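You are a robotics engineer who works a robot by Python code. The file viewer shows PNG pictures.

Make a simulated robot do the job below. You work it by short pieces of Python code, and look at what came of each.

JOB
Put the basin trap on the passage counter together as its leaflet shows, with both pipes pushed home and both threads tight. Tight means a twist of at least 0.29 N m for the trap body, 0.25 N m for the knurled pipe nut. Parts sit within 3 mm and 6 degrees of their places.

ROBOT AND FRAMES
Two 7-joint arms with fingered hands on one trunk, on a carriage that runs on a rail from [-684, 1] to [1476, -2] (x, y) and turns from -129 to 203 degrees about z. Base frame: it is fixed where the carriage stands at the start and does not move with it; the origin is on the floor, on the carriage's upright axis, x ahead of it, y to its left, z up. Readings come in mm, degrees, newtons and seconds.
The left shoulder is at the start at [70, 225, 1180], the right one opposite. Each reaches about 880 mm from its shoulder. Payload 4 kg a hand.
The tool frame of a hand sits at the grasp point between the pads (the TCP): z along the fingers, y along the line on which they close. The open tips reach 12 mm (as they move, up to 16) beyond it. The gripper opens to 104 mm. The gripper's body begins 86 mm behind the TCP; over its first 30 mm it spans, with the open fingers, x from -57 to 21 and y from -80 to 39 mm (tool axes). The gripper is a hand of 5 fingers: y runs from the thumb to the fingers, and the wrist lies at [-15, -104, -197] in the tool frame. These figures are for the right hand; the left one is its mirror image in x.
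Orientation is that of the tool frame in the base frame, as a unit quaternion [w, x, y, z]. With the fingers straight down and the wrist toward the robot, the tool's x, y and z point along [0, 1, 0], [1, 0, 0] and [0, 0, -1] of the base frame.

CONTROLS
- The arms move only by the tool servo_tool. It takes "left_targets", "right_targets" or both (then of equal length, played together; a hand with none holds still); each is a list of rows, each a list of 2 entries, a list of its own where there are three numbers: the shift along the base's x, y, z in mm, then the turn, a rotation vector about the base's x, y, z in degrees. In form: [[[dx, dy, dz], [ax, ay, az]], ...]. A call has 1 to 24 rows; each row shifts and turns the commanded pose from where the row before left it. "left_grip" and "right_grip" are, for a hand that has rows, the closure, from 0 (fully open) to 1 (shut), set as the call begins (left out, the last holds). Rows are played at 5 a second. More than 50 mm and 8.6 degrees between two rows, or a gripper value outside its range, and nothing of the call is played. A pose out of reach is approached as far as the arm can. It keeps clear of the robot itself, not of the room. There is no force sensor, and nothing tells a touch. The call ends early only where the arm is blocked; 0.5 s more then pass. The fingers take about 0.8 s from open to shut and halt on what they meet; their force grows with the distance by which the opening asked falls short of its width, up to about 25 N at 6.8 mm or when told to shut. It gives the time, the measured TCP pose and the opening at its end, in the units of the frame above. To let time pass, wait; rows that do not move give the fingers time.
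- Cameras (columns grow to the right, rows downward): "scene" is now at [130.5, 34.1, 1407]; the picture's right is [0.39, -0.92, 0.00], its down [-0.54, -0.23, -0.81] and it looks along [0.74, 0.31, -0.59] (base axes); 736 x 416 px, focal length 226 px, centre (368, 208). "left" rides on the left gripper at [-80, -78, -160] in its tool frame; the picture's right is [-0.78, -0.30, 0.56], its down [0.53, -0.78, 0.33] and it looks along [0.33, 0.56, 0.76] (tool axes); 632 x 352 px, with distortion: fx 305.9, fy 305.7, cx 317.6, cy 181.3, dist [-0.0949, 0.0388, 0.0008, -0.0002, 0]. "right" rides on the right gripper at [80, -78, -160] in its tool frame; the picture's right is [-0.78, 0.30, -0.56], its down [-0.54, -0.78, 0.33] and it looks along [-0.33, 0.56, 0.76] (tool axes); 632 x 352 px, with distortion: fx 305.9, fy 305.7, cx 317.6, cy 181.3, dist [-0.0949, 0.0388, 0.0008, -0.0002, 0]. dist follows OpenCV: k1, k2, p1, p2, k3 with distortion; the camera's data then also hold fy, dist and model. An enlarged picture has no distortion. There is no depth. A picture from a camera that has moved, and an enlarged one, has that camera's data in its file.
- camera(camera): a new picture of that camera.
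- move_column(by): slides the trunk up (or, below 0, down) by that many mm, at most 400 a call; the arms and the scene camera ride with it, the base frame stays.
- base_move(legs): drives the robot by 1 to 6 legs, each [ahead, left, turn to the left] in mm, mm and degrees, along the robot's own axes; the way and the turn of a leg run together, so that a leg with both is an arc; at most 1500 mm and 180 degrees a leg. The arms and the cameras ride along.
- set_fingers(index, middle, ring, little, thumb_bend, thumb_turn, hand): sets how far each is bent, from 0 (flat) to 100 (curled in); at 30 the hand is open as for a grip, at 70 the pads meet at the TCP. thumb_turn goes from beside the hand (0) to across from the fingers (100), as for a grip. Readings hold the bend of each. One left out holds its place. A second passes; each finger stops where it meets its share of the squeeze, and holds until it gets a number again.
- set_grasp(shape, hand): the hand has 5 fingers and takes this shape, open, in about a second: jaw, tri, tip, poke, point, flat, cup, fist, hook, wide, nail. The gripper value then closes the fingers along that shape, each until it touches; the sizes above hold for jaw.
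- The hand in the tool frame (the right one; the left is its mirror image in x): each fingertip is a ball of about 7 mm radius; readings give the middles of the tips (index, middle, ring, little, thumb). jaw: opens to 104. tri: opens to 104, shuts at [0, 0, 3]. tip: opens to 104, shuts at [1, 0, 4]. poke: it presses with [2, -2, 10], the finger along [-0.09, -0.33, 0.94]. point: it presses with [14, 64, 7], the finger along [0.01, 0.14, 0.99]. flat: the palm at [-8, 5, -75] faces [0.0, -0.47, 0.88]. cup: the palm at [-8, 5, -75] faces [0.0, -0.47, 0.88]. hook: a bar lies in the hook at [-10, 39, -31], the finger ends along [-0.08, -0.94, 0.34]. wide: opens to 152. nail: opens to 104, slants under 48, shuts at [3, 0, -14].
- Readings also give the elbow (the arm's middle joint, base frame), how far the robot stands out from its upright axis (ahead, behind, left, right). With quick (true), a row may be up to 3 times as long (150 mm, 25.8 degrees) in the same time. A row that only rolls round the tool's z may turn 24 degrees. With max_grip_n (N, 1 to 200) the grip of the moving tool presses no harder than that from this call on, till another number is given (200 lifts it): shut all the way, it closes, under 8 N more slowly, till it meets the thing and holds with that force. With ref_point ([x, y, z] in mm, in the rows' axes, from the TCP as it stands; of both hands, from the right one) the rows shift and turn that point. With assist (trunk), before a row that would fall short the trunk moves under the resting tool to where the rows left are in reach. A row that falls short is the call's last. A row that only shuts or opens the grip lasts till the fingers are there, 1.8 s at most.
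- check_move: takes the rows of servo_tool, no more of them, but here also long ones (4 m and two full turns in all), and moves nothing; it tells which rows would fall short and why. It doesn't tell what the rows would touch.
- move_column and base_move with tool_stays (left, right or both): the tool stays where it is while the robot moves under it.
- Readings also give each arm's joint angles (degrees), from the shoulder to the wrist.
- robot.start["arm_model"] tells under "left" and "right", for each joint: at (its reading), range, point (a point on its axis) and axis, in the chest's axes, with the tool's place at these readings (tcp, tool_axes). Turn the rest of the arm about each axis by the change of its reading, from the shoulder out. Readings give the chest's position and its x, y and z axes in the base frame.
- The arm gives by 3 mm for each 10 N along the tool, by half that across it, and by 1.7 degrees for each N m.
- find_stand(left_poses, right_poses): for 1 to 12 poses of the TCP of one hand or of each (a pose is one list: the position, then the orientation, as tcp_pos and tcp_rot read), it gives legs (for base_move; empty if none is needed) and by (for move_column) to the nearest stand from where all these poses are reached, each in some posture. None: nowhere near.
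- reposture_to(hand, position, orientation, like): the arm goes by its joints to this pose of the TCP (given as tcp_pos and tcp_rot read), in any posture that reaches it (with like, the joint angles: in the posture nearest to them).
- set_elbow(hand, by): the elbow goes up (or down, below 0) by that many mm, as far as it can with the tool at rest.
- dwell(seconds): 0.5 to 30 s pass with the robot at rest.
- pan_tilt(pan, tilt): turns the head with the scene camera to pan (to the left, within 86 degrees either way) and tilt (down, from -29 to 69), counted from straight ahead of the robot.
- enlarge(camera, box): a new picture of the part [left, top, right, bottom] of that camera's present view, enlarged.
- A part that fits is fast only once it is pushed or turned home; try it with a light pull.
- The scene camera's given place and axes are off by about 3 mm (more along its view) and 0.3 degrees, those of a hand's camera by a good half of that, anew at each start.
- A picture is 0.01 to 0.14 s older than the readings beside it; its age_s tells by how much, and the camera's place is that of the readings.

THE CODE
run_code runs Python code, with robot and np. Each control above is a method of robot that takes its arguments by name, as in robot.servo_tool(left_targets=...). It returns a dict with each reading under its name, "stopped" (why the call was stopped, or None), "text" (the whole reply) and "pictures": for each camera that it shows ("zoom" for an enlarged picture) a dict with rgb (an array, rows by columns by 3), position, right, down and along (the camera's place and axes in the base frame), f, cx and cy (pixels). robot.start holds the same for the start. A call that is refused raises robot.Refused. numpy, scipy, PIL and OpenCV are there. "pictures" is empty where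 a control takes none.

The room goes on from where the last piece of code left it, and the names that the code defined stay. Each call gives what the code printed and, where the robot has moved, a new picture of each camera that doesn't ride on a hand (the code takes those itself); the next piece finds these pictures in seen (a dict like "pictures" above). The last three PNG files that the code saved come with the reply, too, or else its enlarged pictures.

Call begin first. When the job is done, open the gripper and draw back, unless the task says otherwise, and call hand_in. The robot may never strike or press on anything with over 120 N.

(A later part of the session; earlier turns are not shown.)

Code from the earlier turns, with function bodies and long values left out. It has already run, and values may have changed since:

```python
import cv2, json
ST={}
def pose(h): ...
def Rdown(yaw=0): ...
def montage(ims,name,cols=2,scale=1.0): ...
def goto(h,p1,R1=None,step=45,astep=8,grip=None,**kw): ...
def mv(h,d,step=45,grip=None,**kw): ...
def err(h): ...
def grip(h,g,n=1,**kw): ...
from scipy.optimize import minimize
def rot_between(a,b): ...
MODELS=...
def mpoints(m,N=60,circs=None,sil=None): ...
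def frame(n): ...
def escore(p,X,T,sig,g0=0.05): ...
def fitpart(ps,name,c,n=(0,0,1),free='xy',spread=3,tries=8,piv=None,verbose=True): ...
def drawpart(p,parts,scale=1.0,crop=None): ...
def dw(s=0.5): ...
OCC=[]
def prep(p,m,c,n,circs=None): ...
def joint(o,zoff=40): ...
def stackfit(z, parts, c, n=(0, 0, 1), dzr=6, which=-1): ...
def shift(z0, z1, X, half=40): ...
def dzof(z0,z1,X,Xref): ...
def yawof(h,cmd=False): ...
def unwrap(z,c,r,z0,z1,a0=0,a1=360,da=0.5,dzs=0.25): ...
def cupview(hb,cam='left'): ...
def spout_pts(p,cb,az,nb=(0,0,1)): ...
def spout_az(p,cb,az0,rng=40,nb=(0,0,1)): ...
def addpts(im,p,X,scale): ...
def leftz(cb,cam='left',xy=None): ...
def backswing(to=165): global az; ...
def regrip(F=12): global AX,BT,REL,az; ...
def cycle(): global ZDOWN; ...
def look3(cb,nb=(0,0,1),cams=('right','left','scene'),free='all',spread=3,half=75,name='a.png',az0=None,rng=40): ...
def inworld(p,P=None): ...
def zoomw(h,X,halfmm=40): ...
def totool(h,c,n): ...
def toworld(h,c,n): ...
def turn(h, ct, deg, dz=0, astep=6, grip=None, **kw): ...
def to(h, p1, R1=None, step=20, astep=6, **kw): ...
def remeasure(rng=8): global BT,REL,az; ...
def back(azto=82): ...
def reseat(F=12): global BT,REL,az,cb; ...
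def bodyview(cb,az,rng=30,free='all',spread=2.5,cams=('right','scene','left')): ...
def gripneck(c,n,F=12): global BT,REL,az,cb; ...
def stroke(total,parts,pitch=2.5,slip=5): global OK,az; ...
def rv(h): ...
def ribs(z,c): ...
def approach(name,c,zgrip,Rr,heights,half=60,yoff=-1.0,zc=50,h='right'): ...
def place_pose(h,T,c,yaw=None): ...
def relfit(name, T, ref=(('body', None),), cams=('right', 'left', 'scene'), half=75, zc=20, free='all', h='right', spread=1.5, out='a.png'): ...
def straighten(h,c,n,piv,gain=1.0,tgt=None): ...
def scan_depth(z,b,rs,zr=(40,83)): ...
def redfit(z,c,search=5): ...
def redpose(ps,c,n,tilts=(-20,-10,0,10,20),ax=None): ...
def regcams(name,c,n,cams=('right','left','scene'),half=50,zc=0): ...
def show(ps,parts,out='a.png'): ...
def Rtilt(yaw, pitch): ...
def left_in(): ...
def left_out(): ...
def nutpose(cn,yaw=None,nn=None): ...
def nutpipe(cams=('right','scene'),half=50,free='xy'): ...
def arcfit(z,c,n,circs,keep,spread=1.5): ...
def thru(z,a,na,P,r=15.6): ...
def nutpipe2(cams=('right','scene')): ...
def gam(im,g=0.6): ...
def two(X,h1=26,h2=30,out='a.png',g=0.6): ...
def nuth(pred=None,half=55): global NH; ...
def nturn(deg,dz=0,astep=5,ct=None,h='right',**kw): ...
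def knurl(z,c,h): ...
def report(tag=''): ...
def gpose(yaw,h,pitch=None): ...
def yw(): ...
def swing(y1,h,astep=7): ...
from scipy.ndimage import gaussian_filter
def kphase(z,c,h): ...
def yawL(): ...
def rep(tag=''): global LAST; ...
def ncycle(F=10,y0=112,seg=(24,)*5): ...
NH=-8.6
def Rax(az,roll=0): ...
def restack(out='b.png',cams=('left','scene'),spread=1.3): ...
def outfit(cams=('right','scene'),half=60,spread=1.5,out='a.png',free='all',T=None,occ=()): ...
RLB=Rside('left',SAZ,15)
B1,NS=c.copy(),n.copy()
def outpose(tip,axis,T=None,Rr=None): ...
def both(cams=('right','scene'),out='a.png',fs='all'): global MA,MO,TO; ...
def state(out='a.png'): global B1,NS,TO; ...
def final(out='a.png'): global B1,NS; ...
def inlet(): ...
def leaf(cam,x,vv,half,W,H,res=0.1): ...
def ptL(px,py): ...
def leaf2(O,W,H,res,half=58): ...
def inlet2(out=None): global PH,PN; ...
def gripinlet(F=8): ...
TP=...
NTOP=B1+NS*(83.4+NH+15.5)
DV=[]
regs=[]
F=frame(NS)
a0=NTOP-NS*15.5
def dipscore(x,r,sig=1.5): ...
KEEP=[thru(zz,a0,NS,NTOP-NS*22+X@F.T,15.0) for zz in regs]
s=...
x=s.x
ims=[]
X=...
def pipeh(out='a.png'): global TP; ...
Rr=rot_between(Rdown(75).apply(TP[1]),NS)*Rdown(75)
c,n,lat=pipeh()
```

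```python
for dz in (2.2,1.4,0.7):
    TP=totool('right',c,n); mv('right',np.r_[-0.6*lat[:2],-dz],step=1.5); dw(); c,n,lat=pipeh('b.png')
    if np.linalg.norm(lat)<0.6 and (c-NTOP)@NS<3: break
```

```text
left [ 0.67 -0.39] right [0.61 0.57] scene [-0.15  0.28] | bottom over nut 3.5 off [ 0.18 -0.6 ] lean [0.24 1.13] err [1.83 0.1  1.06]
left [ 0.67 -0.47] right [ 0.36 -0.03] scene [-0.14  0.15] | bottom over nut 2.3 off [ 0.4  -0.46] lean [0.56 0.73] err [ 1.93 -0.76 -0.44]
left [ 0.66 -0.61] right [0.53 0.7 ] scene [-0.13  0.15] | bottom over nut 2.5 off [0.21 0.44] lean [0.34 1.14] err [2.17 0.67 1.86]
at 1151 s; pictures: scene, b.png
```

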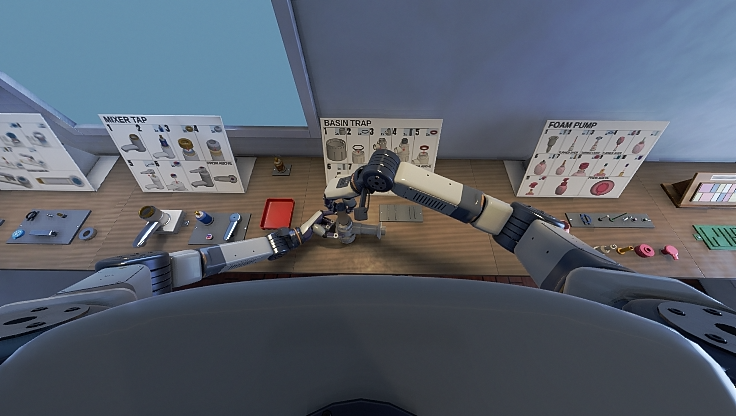

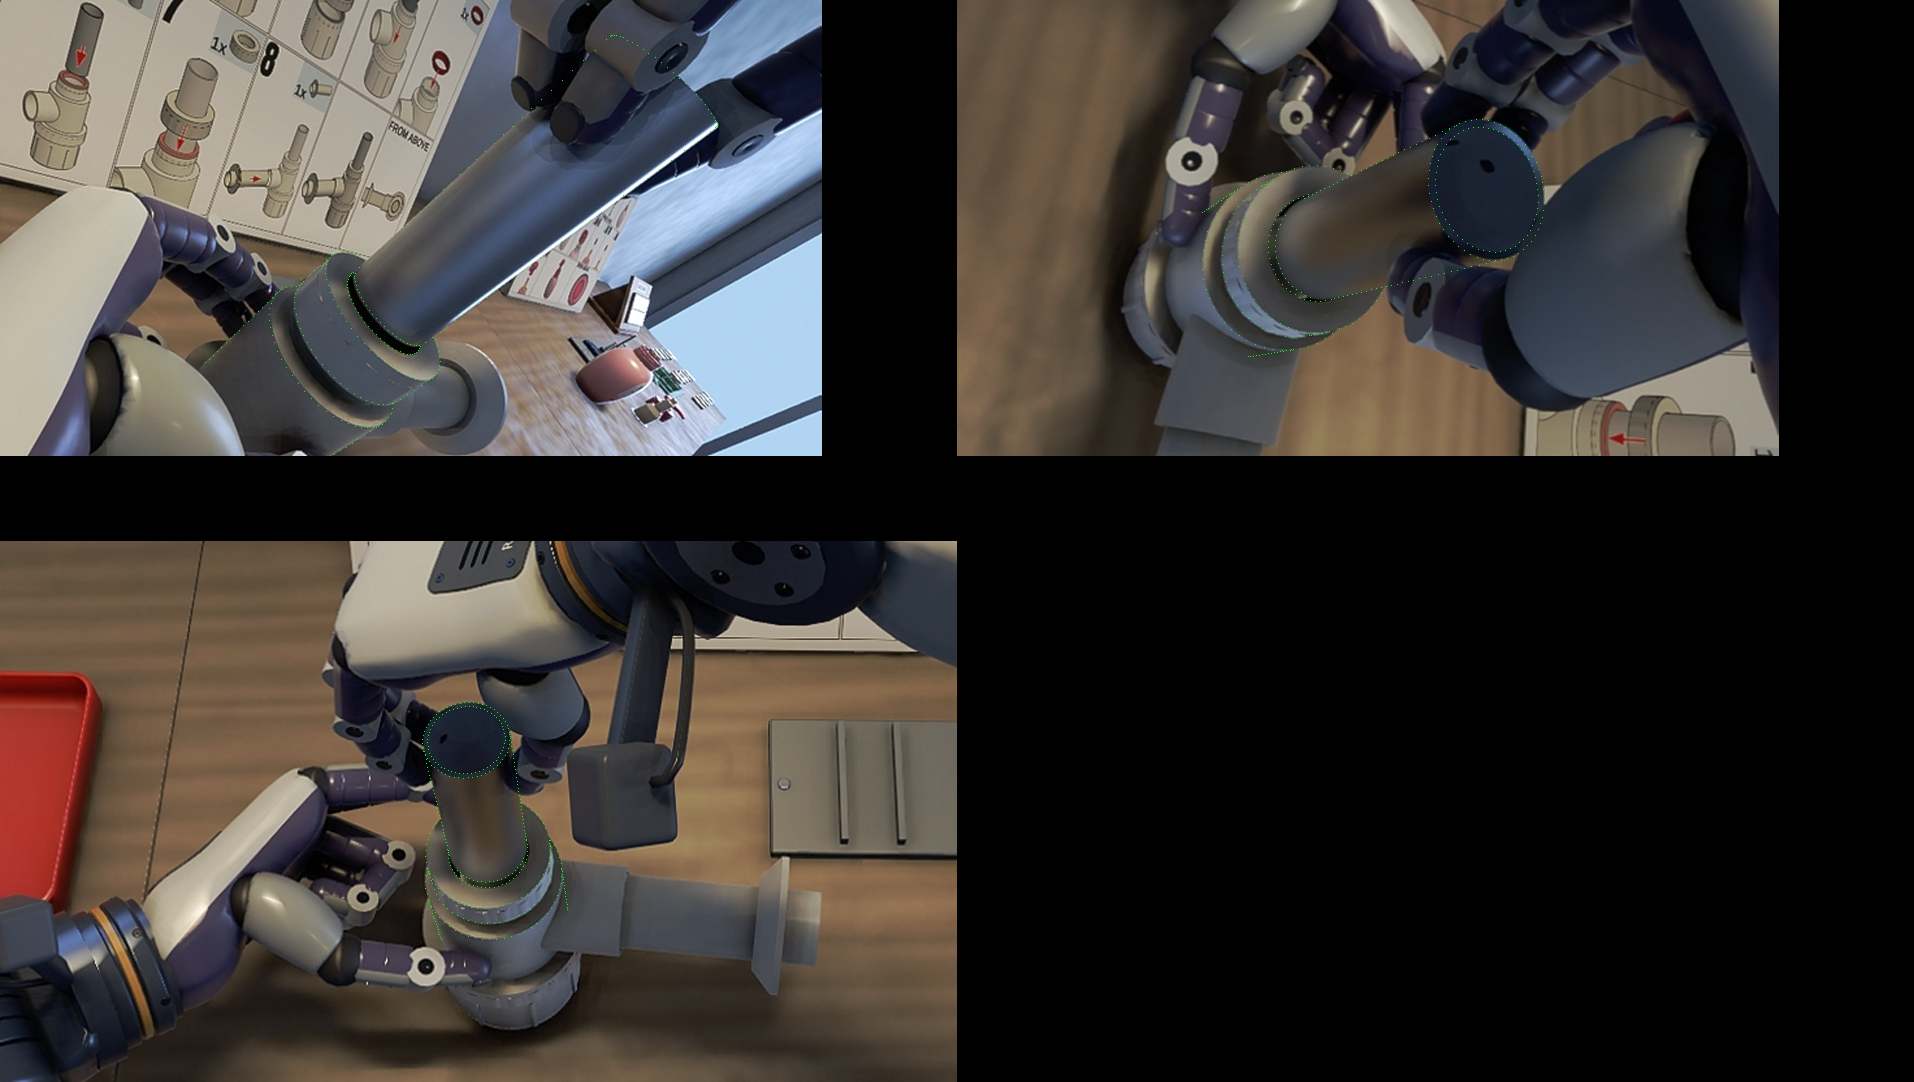

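```python
TP=totool('right',c,n); mv('right',[0,-0.1,-6],step=1.2); dw(); c,n,lat=pipeh('b.png')
if (c-NTOP)@NS<-1.5:
    TP=totool('right',c,n); mv('right',np.r_[-0.6*(n-NS)[:2]*70,-8],step=1.5); dw(); c,n,lat=pipeh('b.png')
```

```text
left [ 0.39 -0.41] right [-0.37  0.89] scene [0.   0.24] | bottom over nut -0.1 off [-0.02  0.89] lean [ 0.09 -0.19] err [ 0.17 -0.03  3.76]
at 1153 s; pictures: scene, b.png
```

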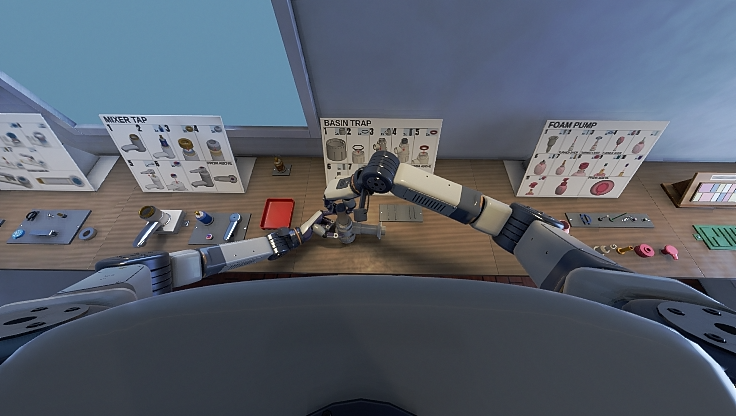

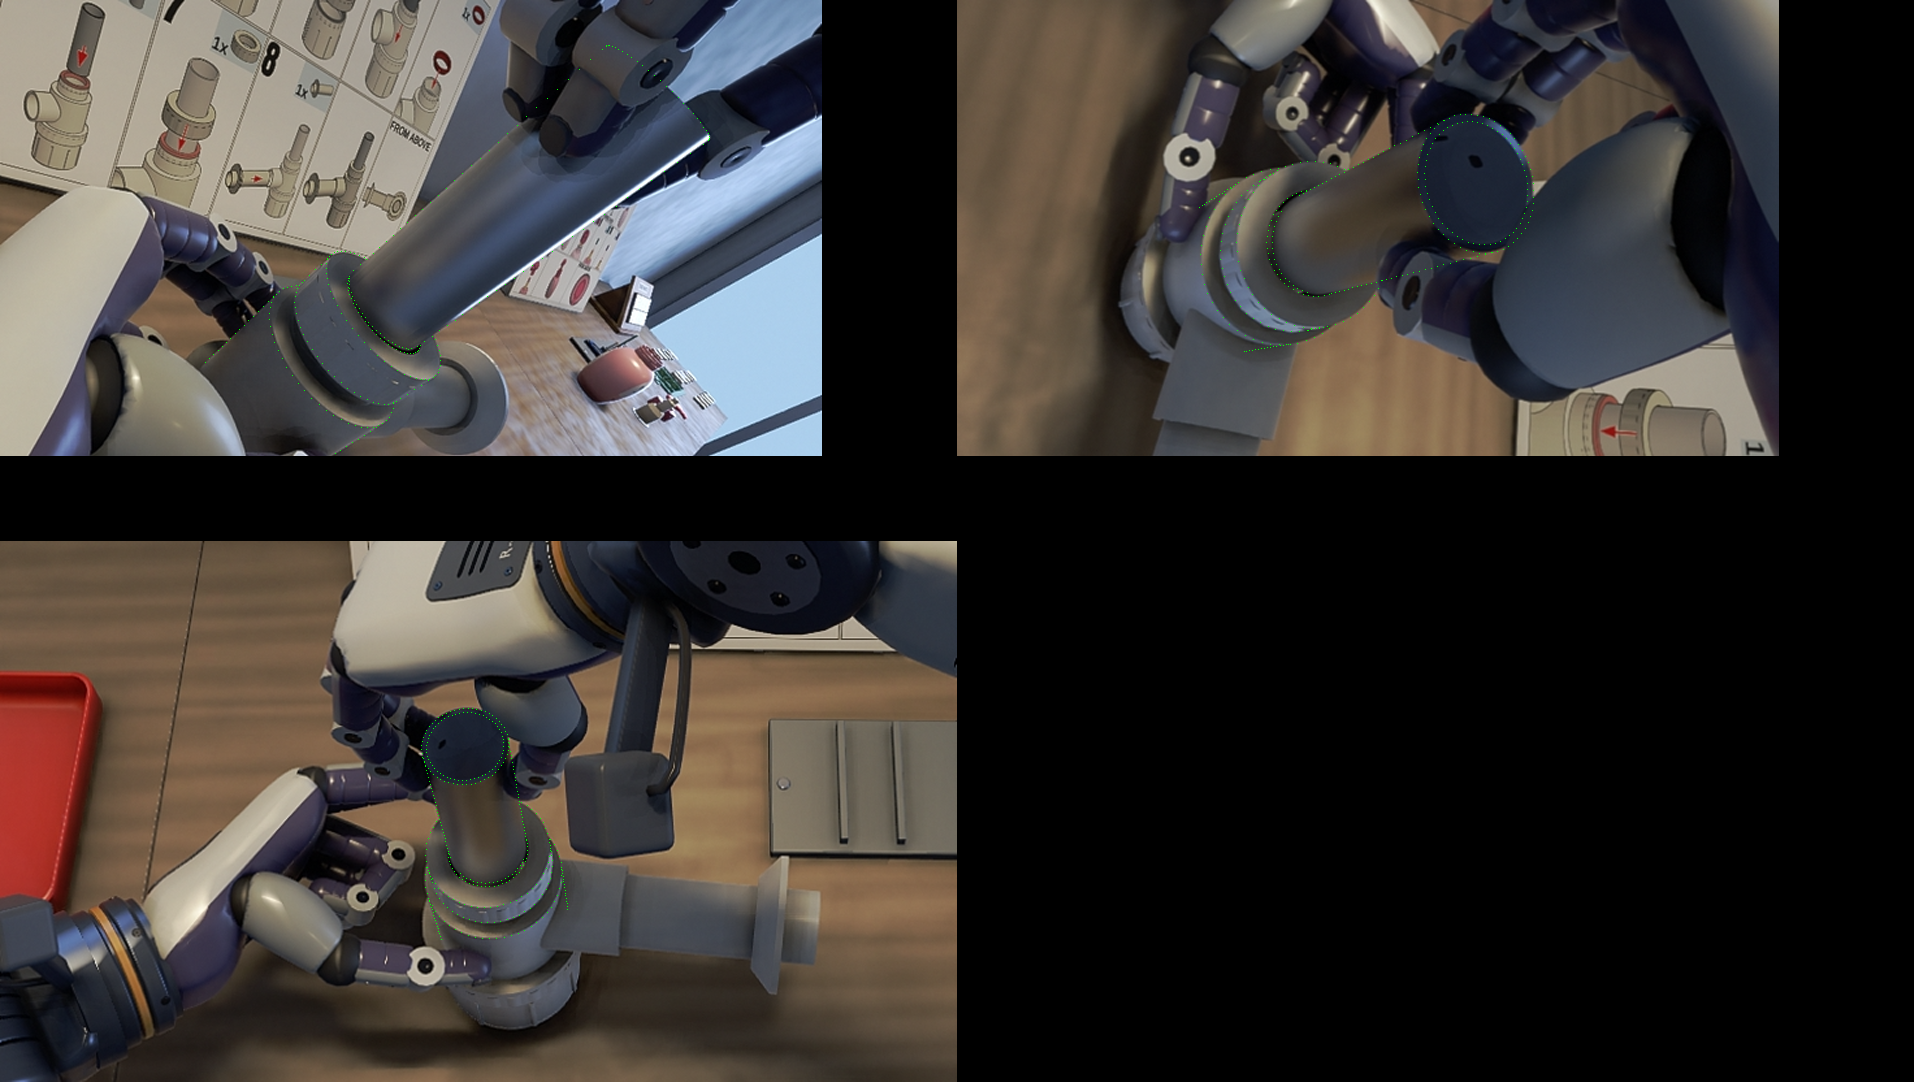

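```python
TP=totool('right',c,n); mv('right',[0,0,3.3],step=1.7); mv('right',[0,-0.7,0],step=1); dw(); c,n,lat=pipeh('b.png')
TP=totool('right',c,n); mv('right',np.r_[-0.5*lat[:2],-3.0],step=1.0); dw(); c,n,lat=pipeh('b.png')
```

```text
left [ 0.28 -0.51] right [-0.2   0.69] scene [-0.07  0.06] | bottom over nut -0.1 off [-0.11  1.38] lean [0.22 0.08] err [0.77 0.97 0.96]
left [ 0.45 -0.52] right [-0.29  0.79] scene [-0.04  0.15] | bottom over nut -0.2 off [-0.26  1.91] lean [ 0.36 -1.08] err [0.82 0.46 3.86]
at 1156 s; pictures: scene, b.png
```

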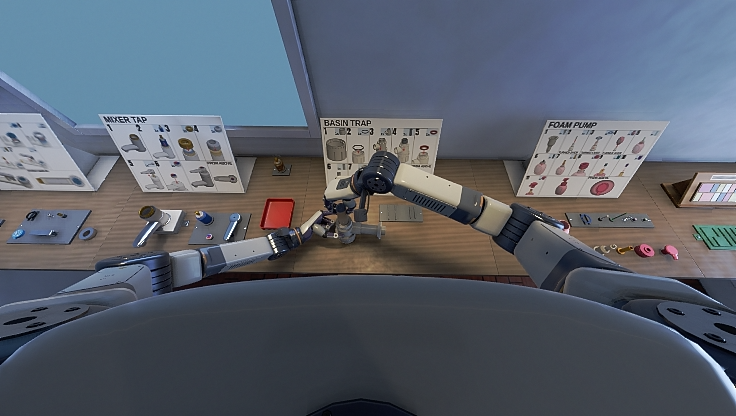

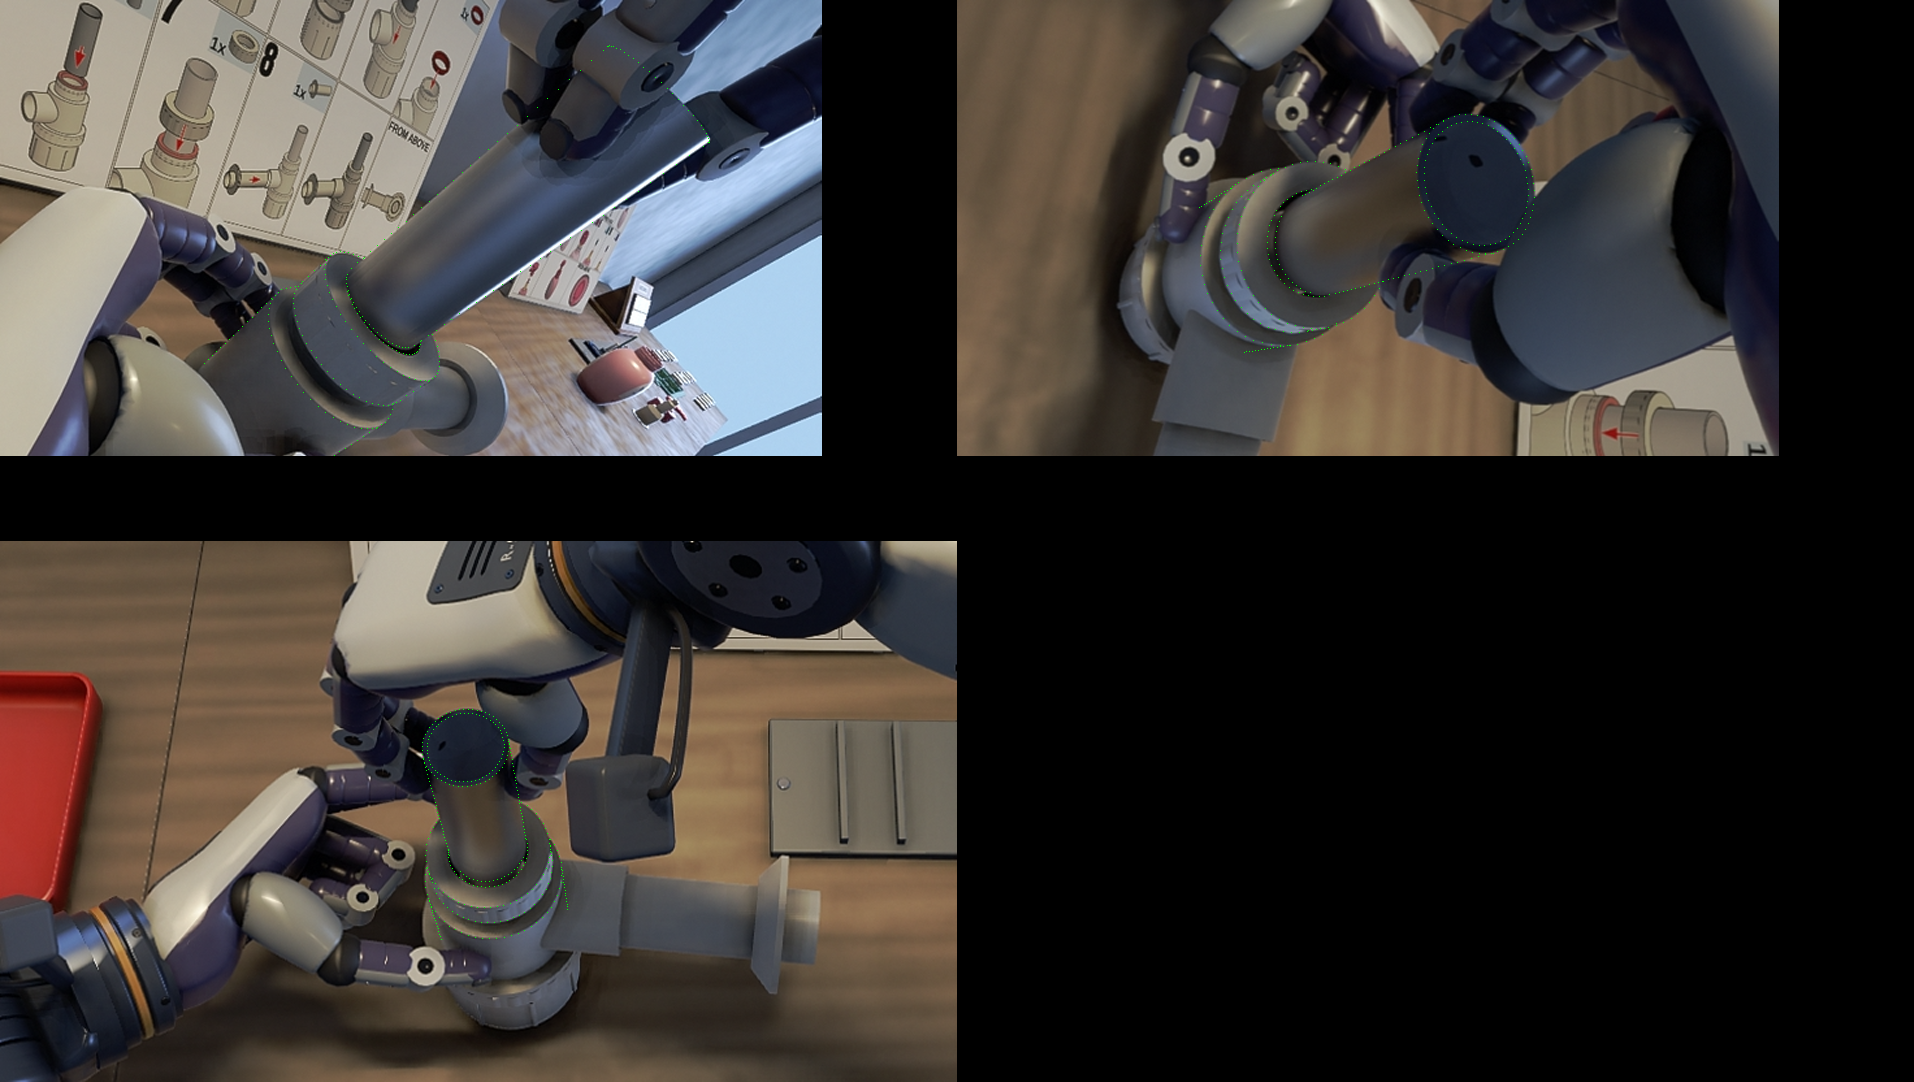

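```python
TP=totool('right',c,n); mv('right',[0,0,6.5],step=2); dw(); c,n,lat=pipeh('b.png')
for i in range(6):
    h=(c-NTOP)@NS; TP=totool('right',c,n)
    if h<-1.2: break
    if np.linalg.norm(lat)>0.55:
        mv('right',np.r_[-0.65*lat[:2],(1.8 if h<0.6 else -0.4 if h>1.6 else 0)],step=1.5)
    else: mv('right',[0,0,-(h+1.8) if h<1.6 else -(h-1.0)],step=1.0)
    dw(); c,n,lat=pipeh('b.png')
```

```text
left [ 0.88 -0.4 ] right [0.55 0.64] scene [-0.08  0.23] | bottom over nut 1.6 off [-0.74 -2.26] lean [0.42 1.77] err [ 1.32  0.56 -0.84]
left [ 0.82 -0.57] right [-1.27  1.46] scene [-0.17  0.22] | bottom over nut 1.2 off [ 0.51 -1.02] lean [0.21 2.15] err [ 0.23  0.89 -0.74]
left [ 0.89 -0.4 ] right [0.31 0.13] scene [0.11 0.22] | bottom over nut 1.2 off [ 0.47 -0.31] lean [0.09 2.48] err [ 2.17 -0.18  0.06]
left [ 0.89 -0.37] right [0.3  0.05] scene [-0.07  0.27] | bottom over nut 1.2 off [0.9  1.07] lean [-0.19  0.88] err [ 2.37 -0.48  0.06]
left [ 0.95 -0.45] right [0.6  0.85] scene [0.2  0.17] | bottom over nut 1.1 off [-0.26  1.45] lean [-0.18  0.62] err [ 2.15  1.01 -0.04]
left [ 0.9  -0.42] right [0.13 1.56] scene [0.22 0.13] | bottom over nut 1.1 off [-0.22  0.31] lean [-0.18  0.71] err [ 1.58  1.66 -0.04]
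left [ 0.48 -0.39] right [-0.9   1.19] scene [-0.11  0.29] | bottom over nut -0.5 off [ 0.13 -0.41] lean [-0.35  0.31] err [0.38 0.26 0.97]
at 1164 s; pictures: scene, b.png
```

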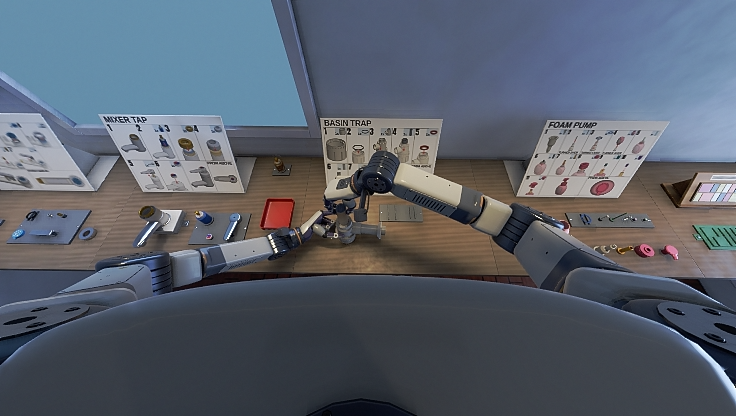

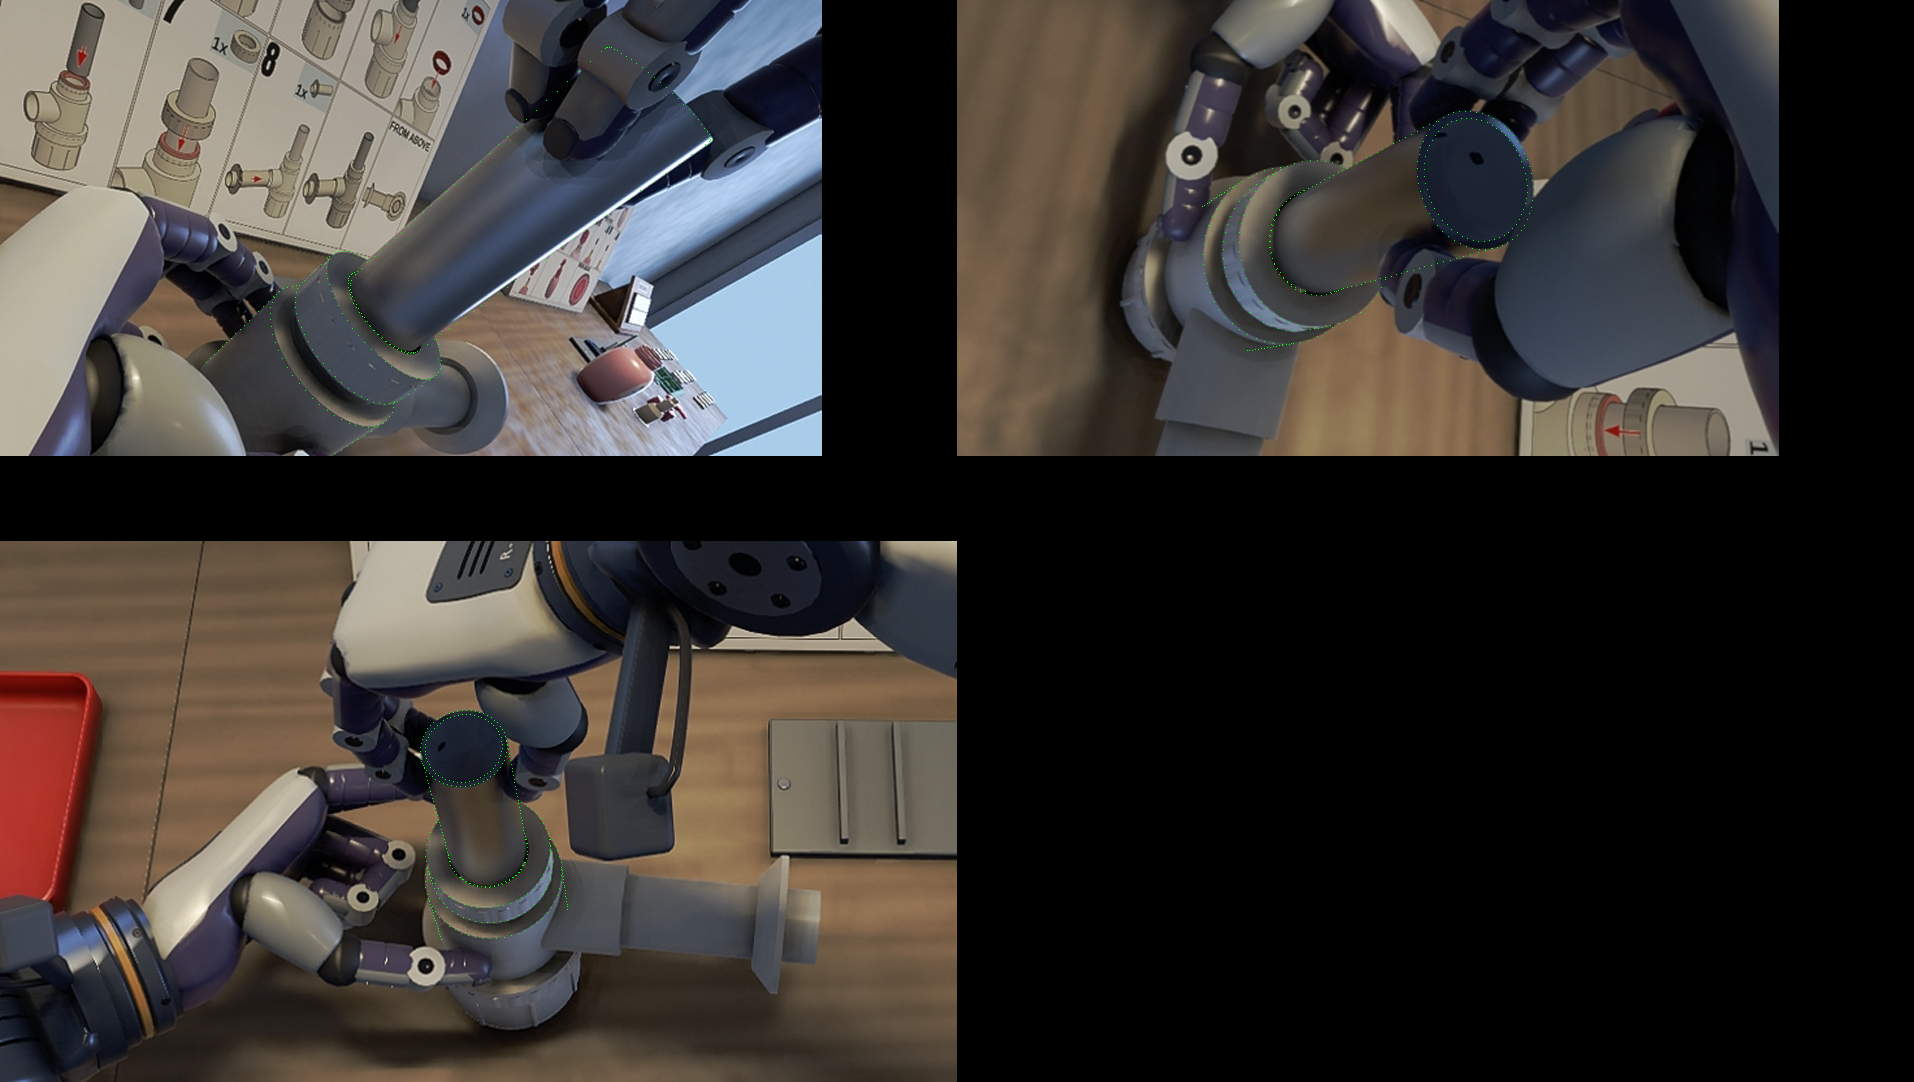

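```python
for d in (3,6,6,4):
    h0=(c-NTOP)@NS; TP=totool('right',c,n); mv('right',np.r_[-0.5*(n-NS)[:2]*60*(h0<-3),-d],step=1.2); TP0=TP; dw()
    c,n,lat=pipeh('b.png')
    if h0-(c-NTOP)@NS<0.4*d: print('resists'); break
```

```text
left [ 0.7  -0.48] right [-0.17  0.47] scene [-0.1   0.28] | bottom over nut -4.0 off [-0.42  0.14] lean [0.26 0.43] err [ 1.28  0.06 -0.03]
left [ 0.57 -0.54] right [0.14 0.5 ] scene [-0.05  0.18] | bottom over nut -9.9 off [-0.43 -0.2 ] lean [0.15 0.55] err [ 1.42 -0.12 -0.23]
left [1.32 0.44] right [-0.14  1.44] scene [0.04 0.99] | bottom over nut -15.4 off [-0.36  0.35] lean [-0.21 -0.83] err [ 1.1  -0.43  0.77]
left [ 0.85 -0.42] right [0.84 1.  ] scene [-0.01  0.59] | bottom over nut -19.6 off [-0.54  0.09] lean [0.56 1.07] err [ 2.39  1.43 -0.93]
at 1171 s; pictures: scene, b.png
```

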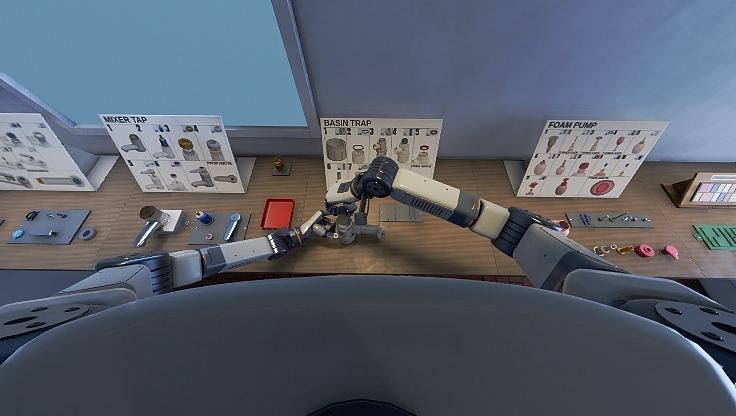

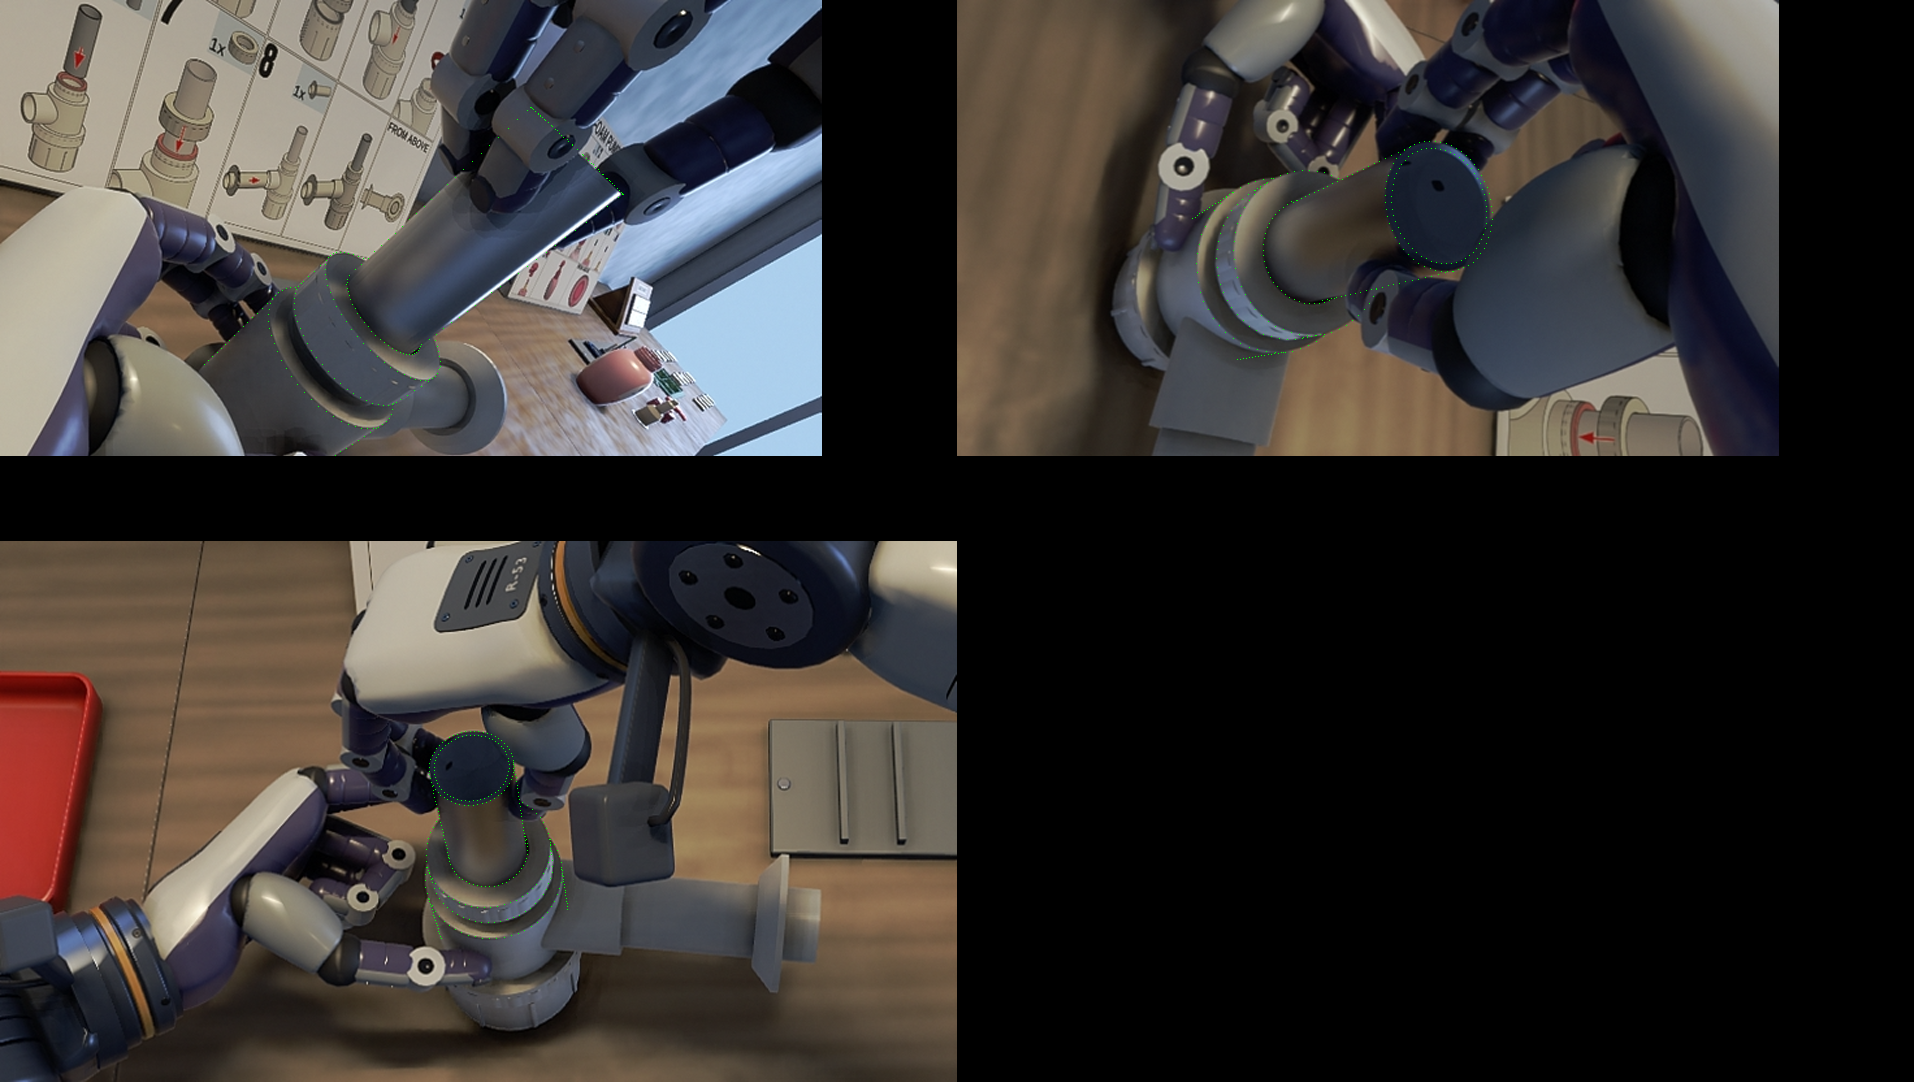

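```python
grip('right',1.0,1,max_grip_n=22); mv('right',np.r_[-0.5*(n-NS)[:2]*70,-3],step=1.0); dw(); inlet()
mv('right',[0,0,-5.5],step=1.2); dw(1.5); inlet()
mv('right',[0,0,6.5],step=1.5); dw(); inlet()
for k in range(3): mv('right',[0,0,1.0],step=1); dw(); im=inlet()
```

```text
pipe top over neck top 75.6 s 0.63 body [698.89 416.14 861.73] R [ 696.9  418.  1008.7] [ 1.53 -0.01  0.77] L [690.1 420.5 903.5]
pipe top over neck top 75.7 s 0.63 body [698.6  415.94 861.65] R [ 697.4  418.2 1008.1] [2.03 0.19 5.67] L [689.9 420.2 903.7]
pipe top over neck top 76.0 s 0.61 body [698.97 416.06 861.65] R [ 696.3  417.7 1010.3] [ 0.93 -0.31  1.37] L [690.  420.4 903.7]
pipe top over neck top 76.2 s 0.59 body [699.25 416.07 861.47] R [ 696.4  417.6 1010.6] [ 1.03 -0.41  0.67] L [690.1 420.4 903.6]
pipe top over neck top 77.6 s 0.57 body [699.1  416.14 861.58] R [ 696.9  417.4 1010.9] [ 1.53 -0.61 -0.03] L [690.1 420.5 903.6]
pipe top over neck top 77.5 s 0.57 body [698.94 416.07 861.71] R [ 696.9  417.4 1010.8] [ 1.53 -0.61 -1.13] L [690.1 420.5 903.6]
at 1181 s; pictures: scene, 2318_zoom.png, 2321_zoom.png, 2324_zoom.png
```

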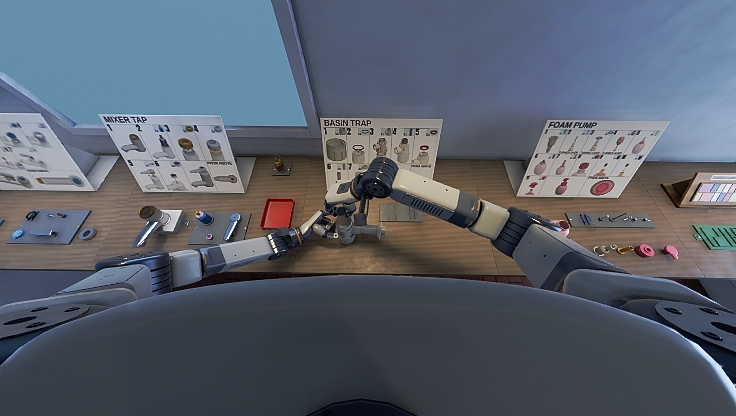

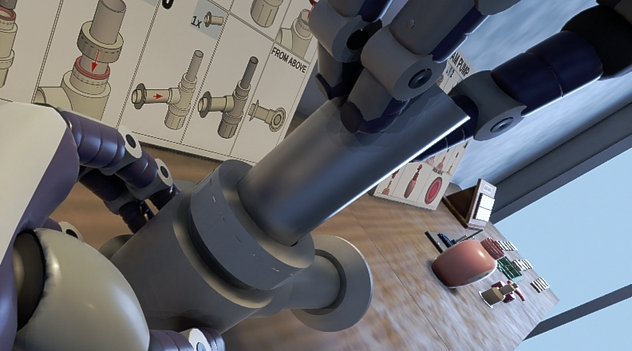

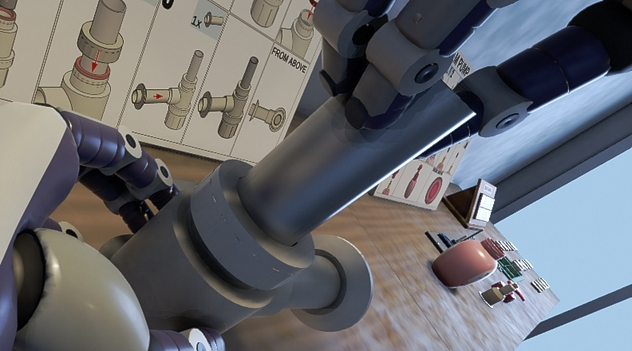

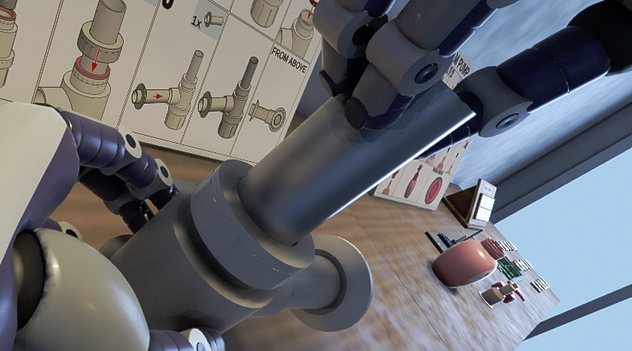

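```python
mv('right',[0,0,-7.5],step=1.5); dw(); inlet()
nturn(-30,0,astep=4,ct=np.array([0,-1.3,0])); dw(); print(rv('right'),yawL()); inlet()
nturn(30,0,astep=4,ct=np.array([0,-1.3,0])); dw(); print(rv('right')); inlet()
mv('right',[0,0,5],step=1.5); dw(); inlet()
for k in range(2): mv('right',[0,0,1.5],step=1); dw(); im=inlet()
montage([im],'a.png',1)
```

```text
pipe top over neck top 75.8 s 0.63 body [697.04 415.61 862.76] R [ 696.3  417.2 1008.8] [ 0.93 -0.81  4.37] L [688.4 420.  904.5]
[0.   0.11 0.29] -5.121011590168489
pipe top over neck top 76.1 s 0.67 body [697.69 415.88 862.35] R [ 696.5  417.3 1008.7] [ 0.8  -1.3   4.27] L [688.4 420.  904.5]
[0.09 0.14 0.06]
pipe top over neck top 75.8 s 0.62 body [697.69 415.5  862.71] R [ 696.7  419.  1007.5] [1.33 0.99 3.07] L [688.8 420.  904.3]
pipe top over neck top 76.2 s 0.64 body [699.95 417.15 863.16] R [ 697.2  418.2 1010.1] [1.83 0.19 0.67] L [690.3 421.3 904.9]
pipe top over neck top 76.8 s 0.64 body [700.12 417.1  863.42] R [ 697.5  419.6 1009.5] [ 2.13  1.59 -1.43] L [690.3 421.1 904.9]
pipe top over neck top 79.1 s 0.62 body [699.89 416.64 863.13] R [ 696.6  418.5 1013.3] [1.23 0.49 0.87] L [690.2 420.9 904.7]
at 1191 s; pictures: scene, a.png
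```

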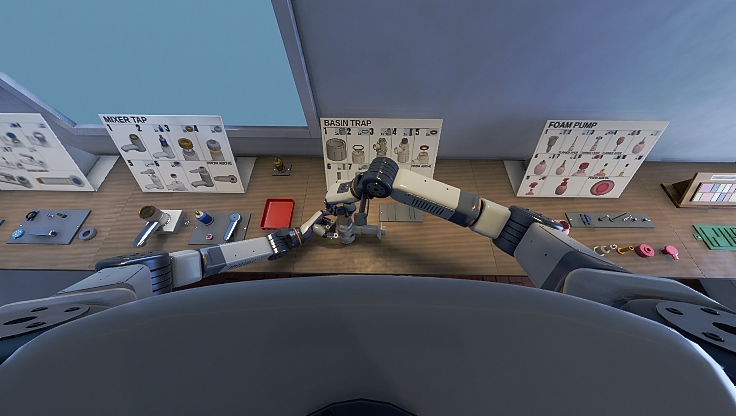

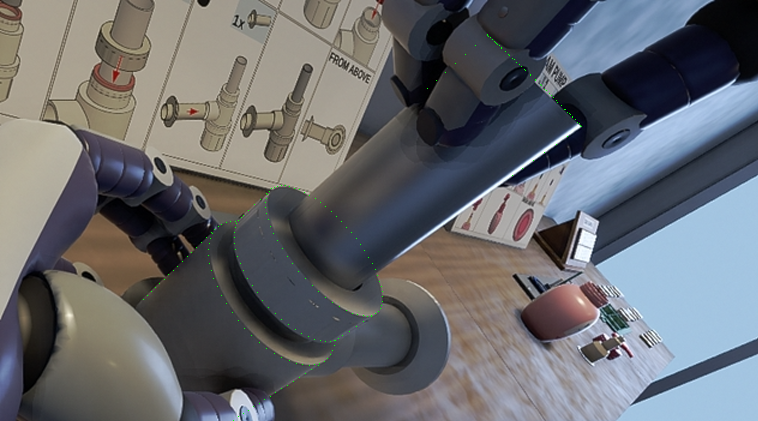

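```python
mv('right',[0,0,-5],step=1.5); grip('right',0.6,2); grip('right',0.3,2); dw()
c,n=restack('b.png',cams=('left','scene','right')); B1,NS=c.copy(),n.copy(); AXP=c+n*83.4+[0,0,-0.6]
def yawL(): return np.degrees((pose('left')[1]*RLB.inv()).as_rotvec())[2]
def kphase(z,c,h):
    u_=unwrap(z,c+NS*(83.4+h),25.6,10.5,14.3,165,255,0.25,0.1).astype(float); g=gaussian_filter(u_.mean(2),(1,2)); w=np.abs(g[6:-6]-np.median(g,0)).max(0)
    a=np.arange(165,255,0.25); w=np.clip(w,0,np.percentile(w,85)); w=w-w.mean(); F=np.sum(w*np.exp(1j*np.radians(a)*18)); return (np.degrees(np.angle(F))/18)%20, abs(F)/(np.abs(w).sum()+1e-9)
def rep(tag=''):
    global LAST
    c,h,s,im,z=nuth(); ph,q=kphase(z,c,h); y=yw(); LAST=dict(rel=(ph-y)%20,q=q,az=0,h=h,ph=ph)
    print(tag,'yaw %.1f'%y,'h %.1f s %.2f'%(h,s),'body',c[:2].round(1),'ph %.1f rel %.1f q %.2f'%(ph,(ph-y)%20,q),'err',err('right')[0].round(1),'rvR %.2f'%rv('right')[2],'yawL %.2f'%yawL(),'w',ST['right_grip_width'],ST['left_grip_width'])
    return im,z,c,h
NH=-8.6
to('right',*gpose(72,NH+60),step=5,astep=4); goto('right',*gpose(72,NH+15),step=6); dw(); im0=rep('above')[0]
goto('right',*gpose(72,NH+1),step=4); dw(); im1=rep('down')[0]
s=zoomw('scene',B1+NS*80,60); montage([im0,im1,gam(s['rgb'],.7),gam(zoomw('right',B1+NS*90,60)['rgb'],.7)],'a.png',2)
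```

```text
stk at [698.51 417.25 863.13] n [-0.004, -0.002, 1.0] score 0.63
above yaw 71.9 h -9.0 s 0.48 body [699.8 417.6] ph 6.0 rel 14.1 q 0.65 err [3.1 0.3 0.1] rvR -0.06 yawL 0.23 w 71.1 43.1
down yaw 71.9 h -8.9 s 0.47 body [699.5 417.4] ph 5.9 rel 14.0 q 0.66 err [ 1.9  0.4 -0.6] rvR -0.06 yawL 0.23 w 71.1 43.1
at 1201 s; pictures: scene, b.png, a.png
```

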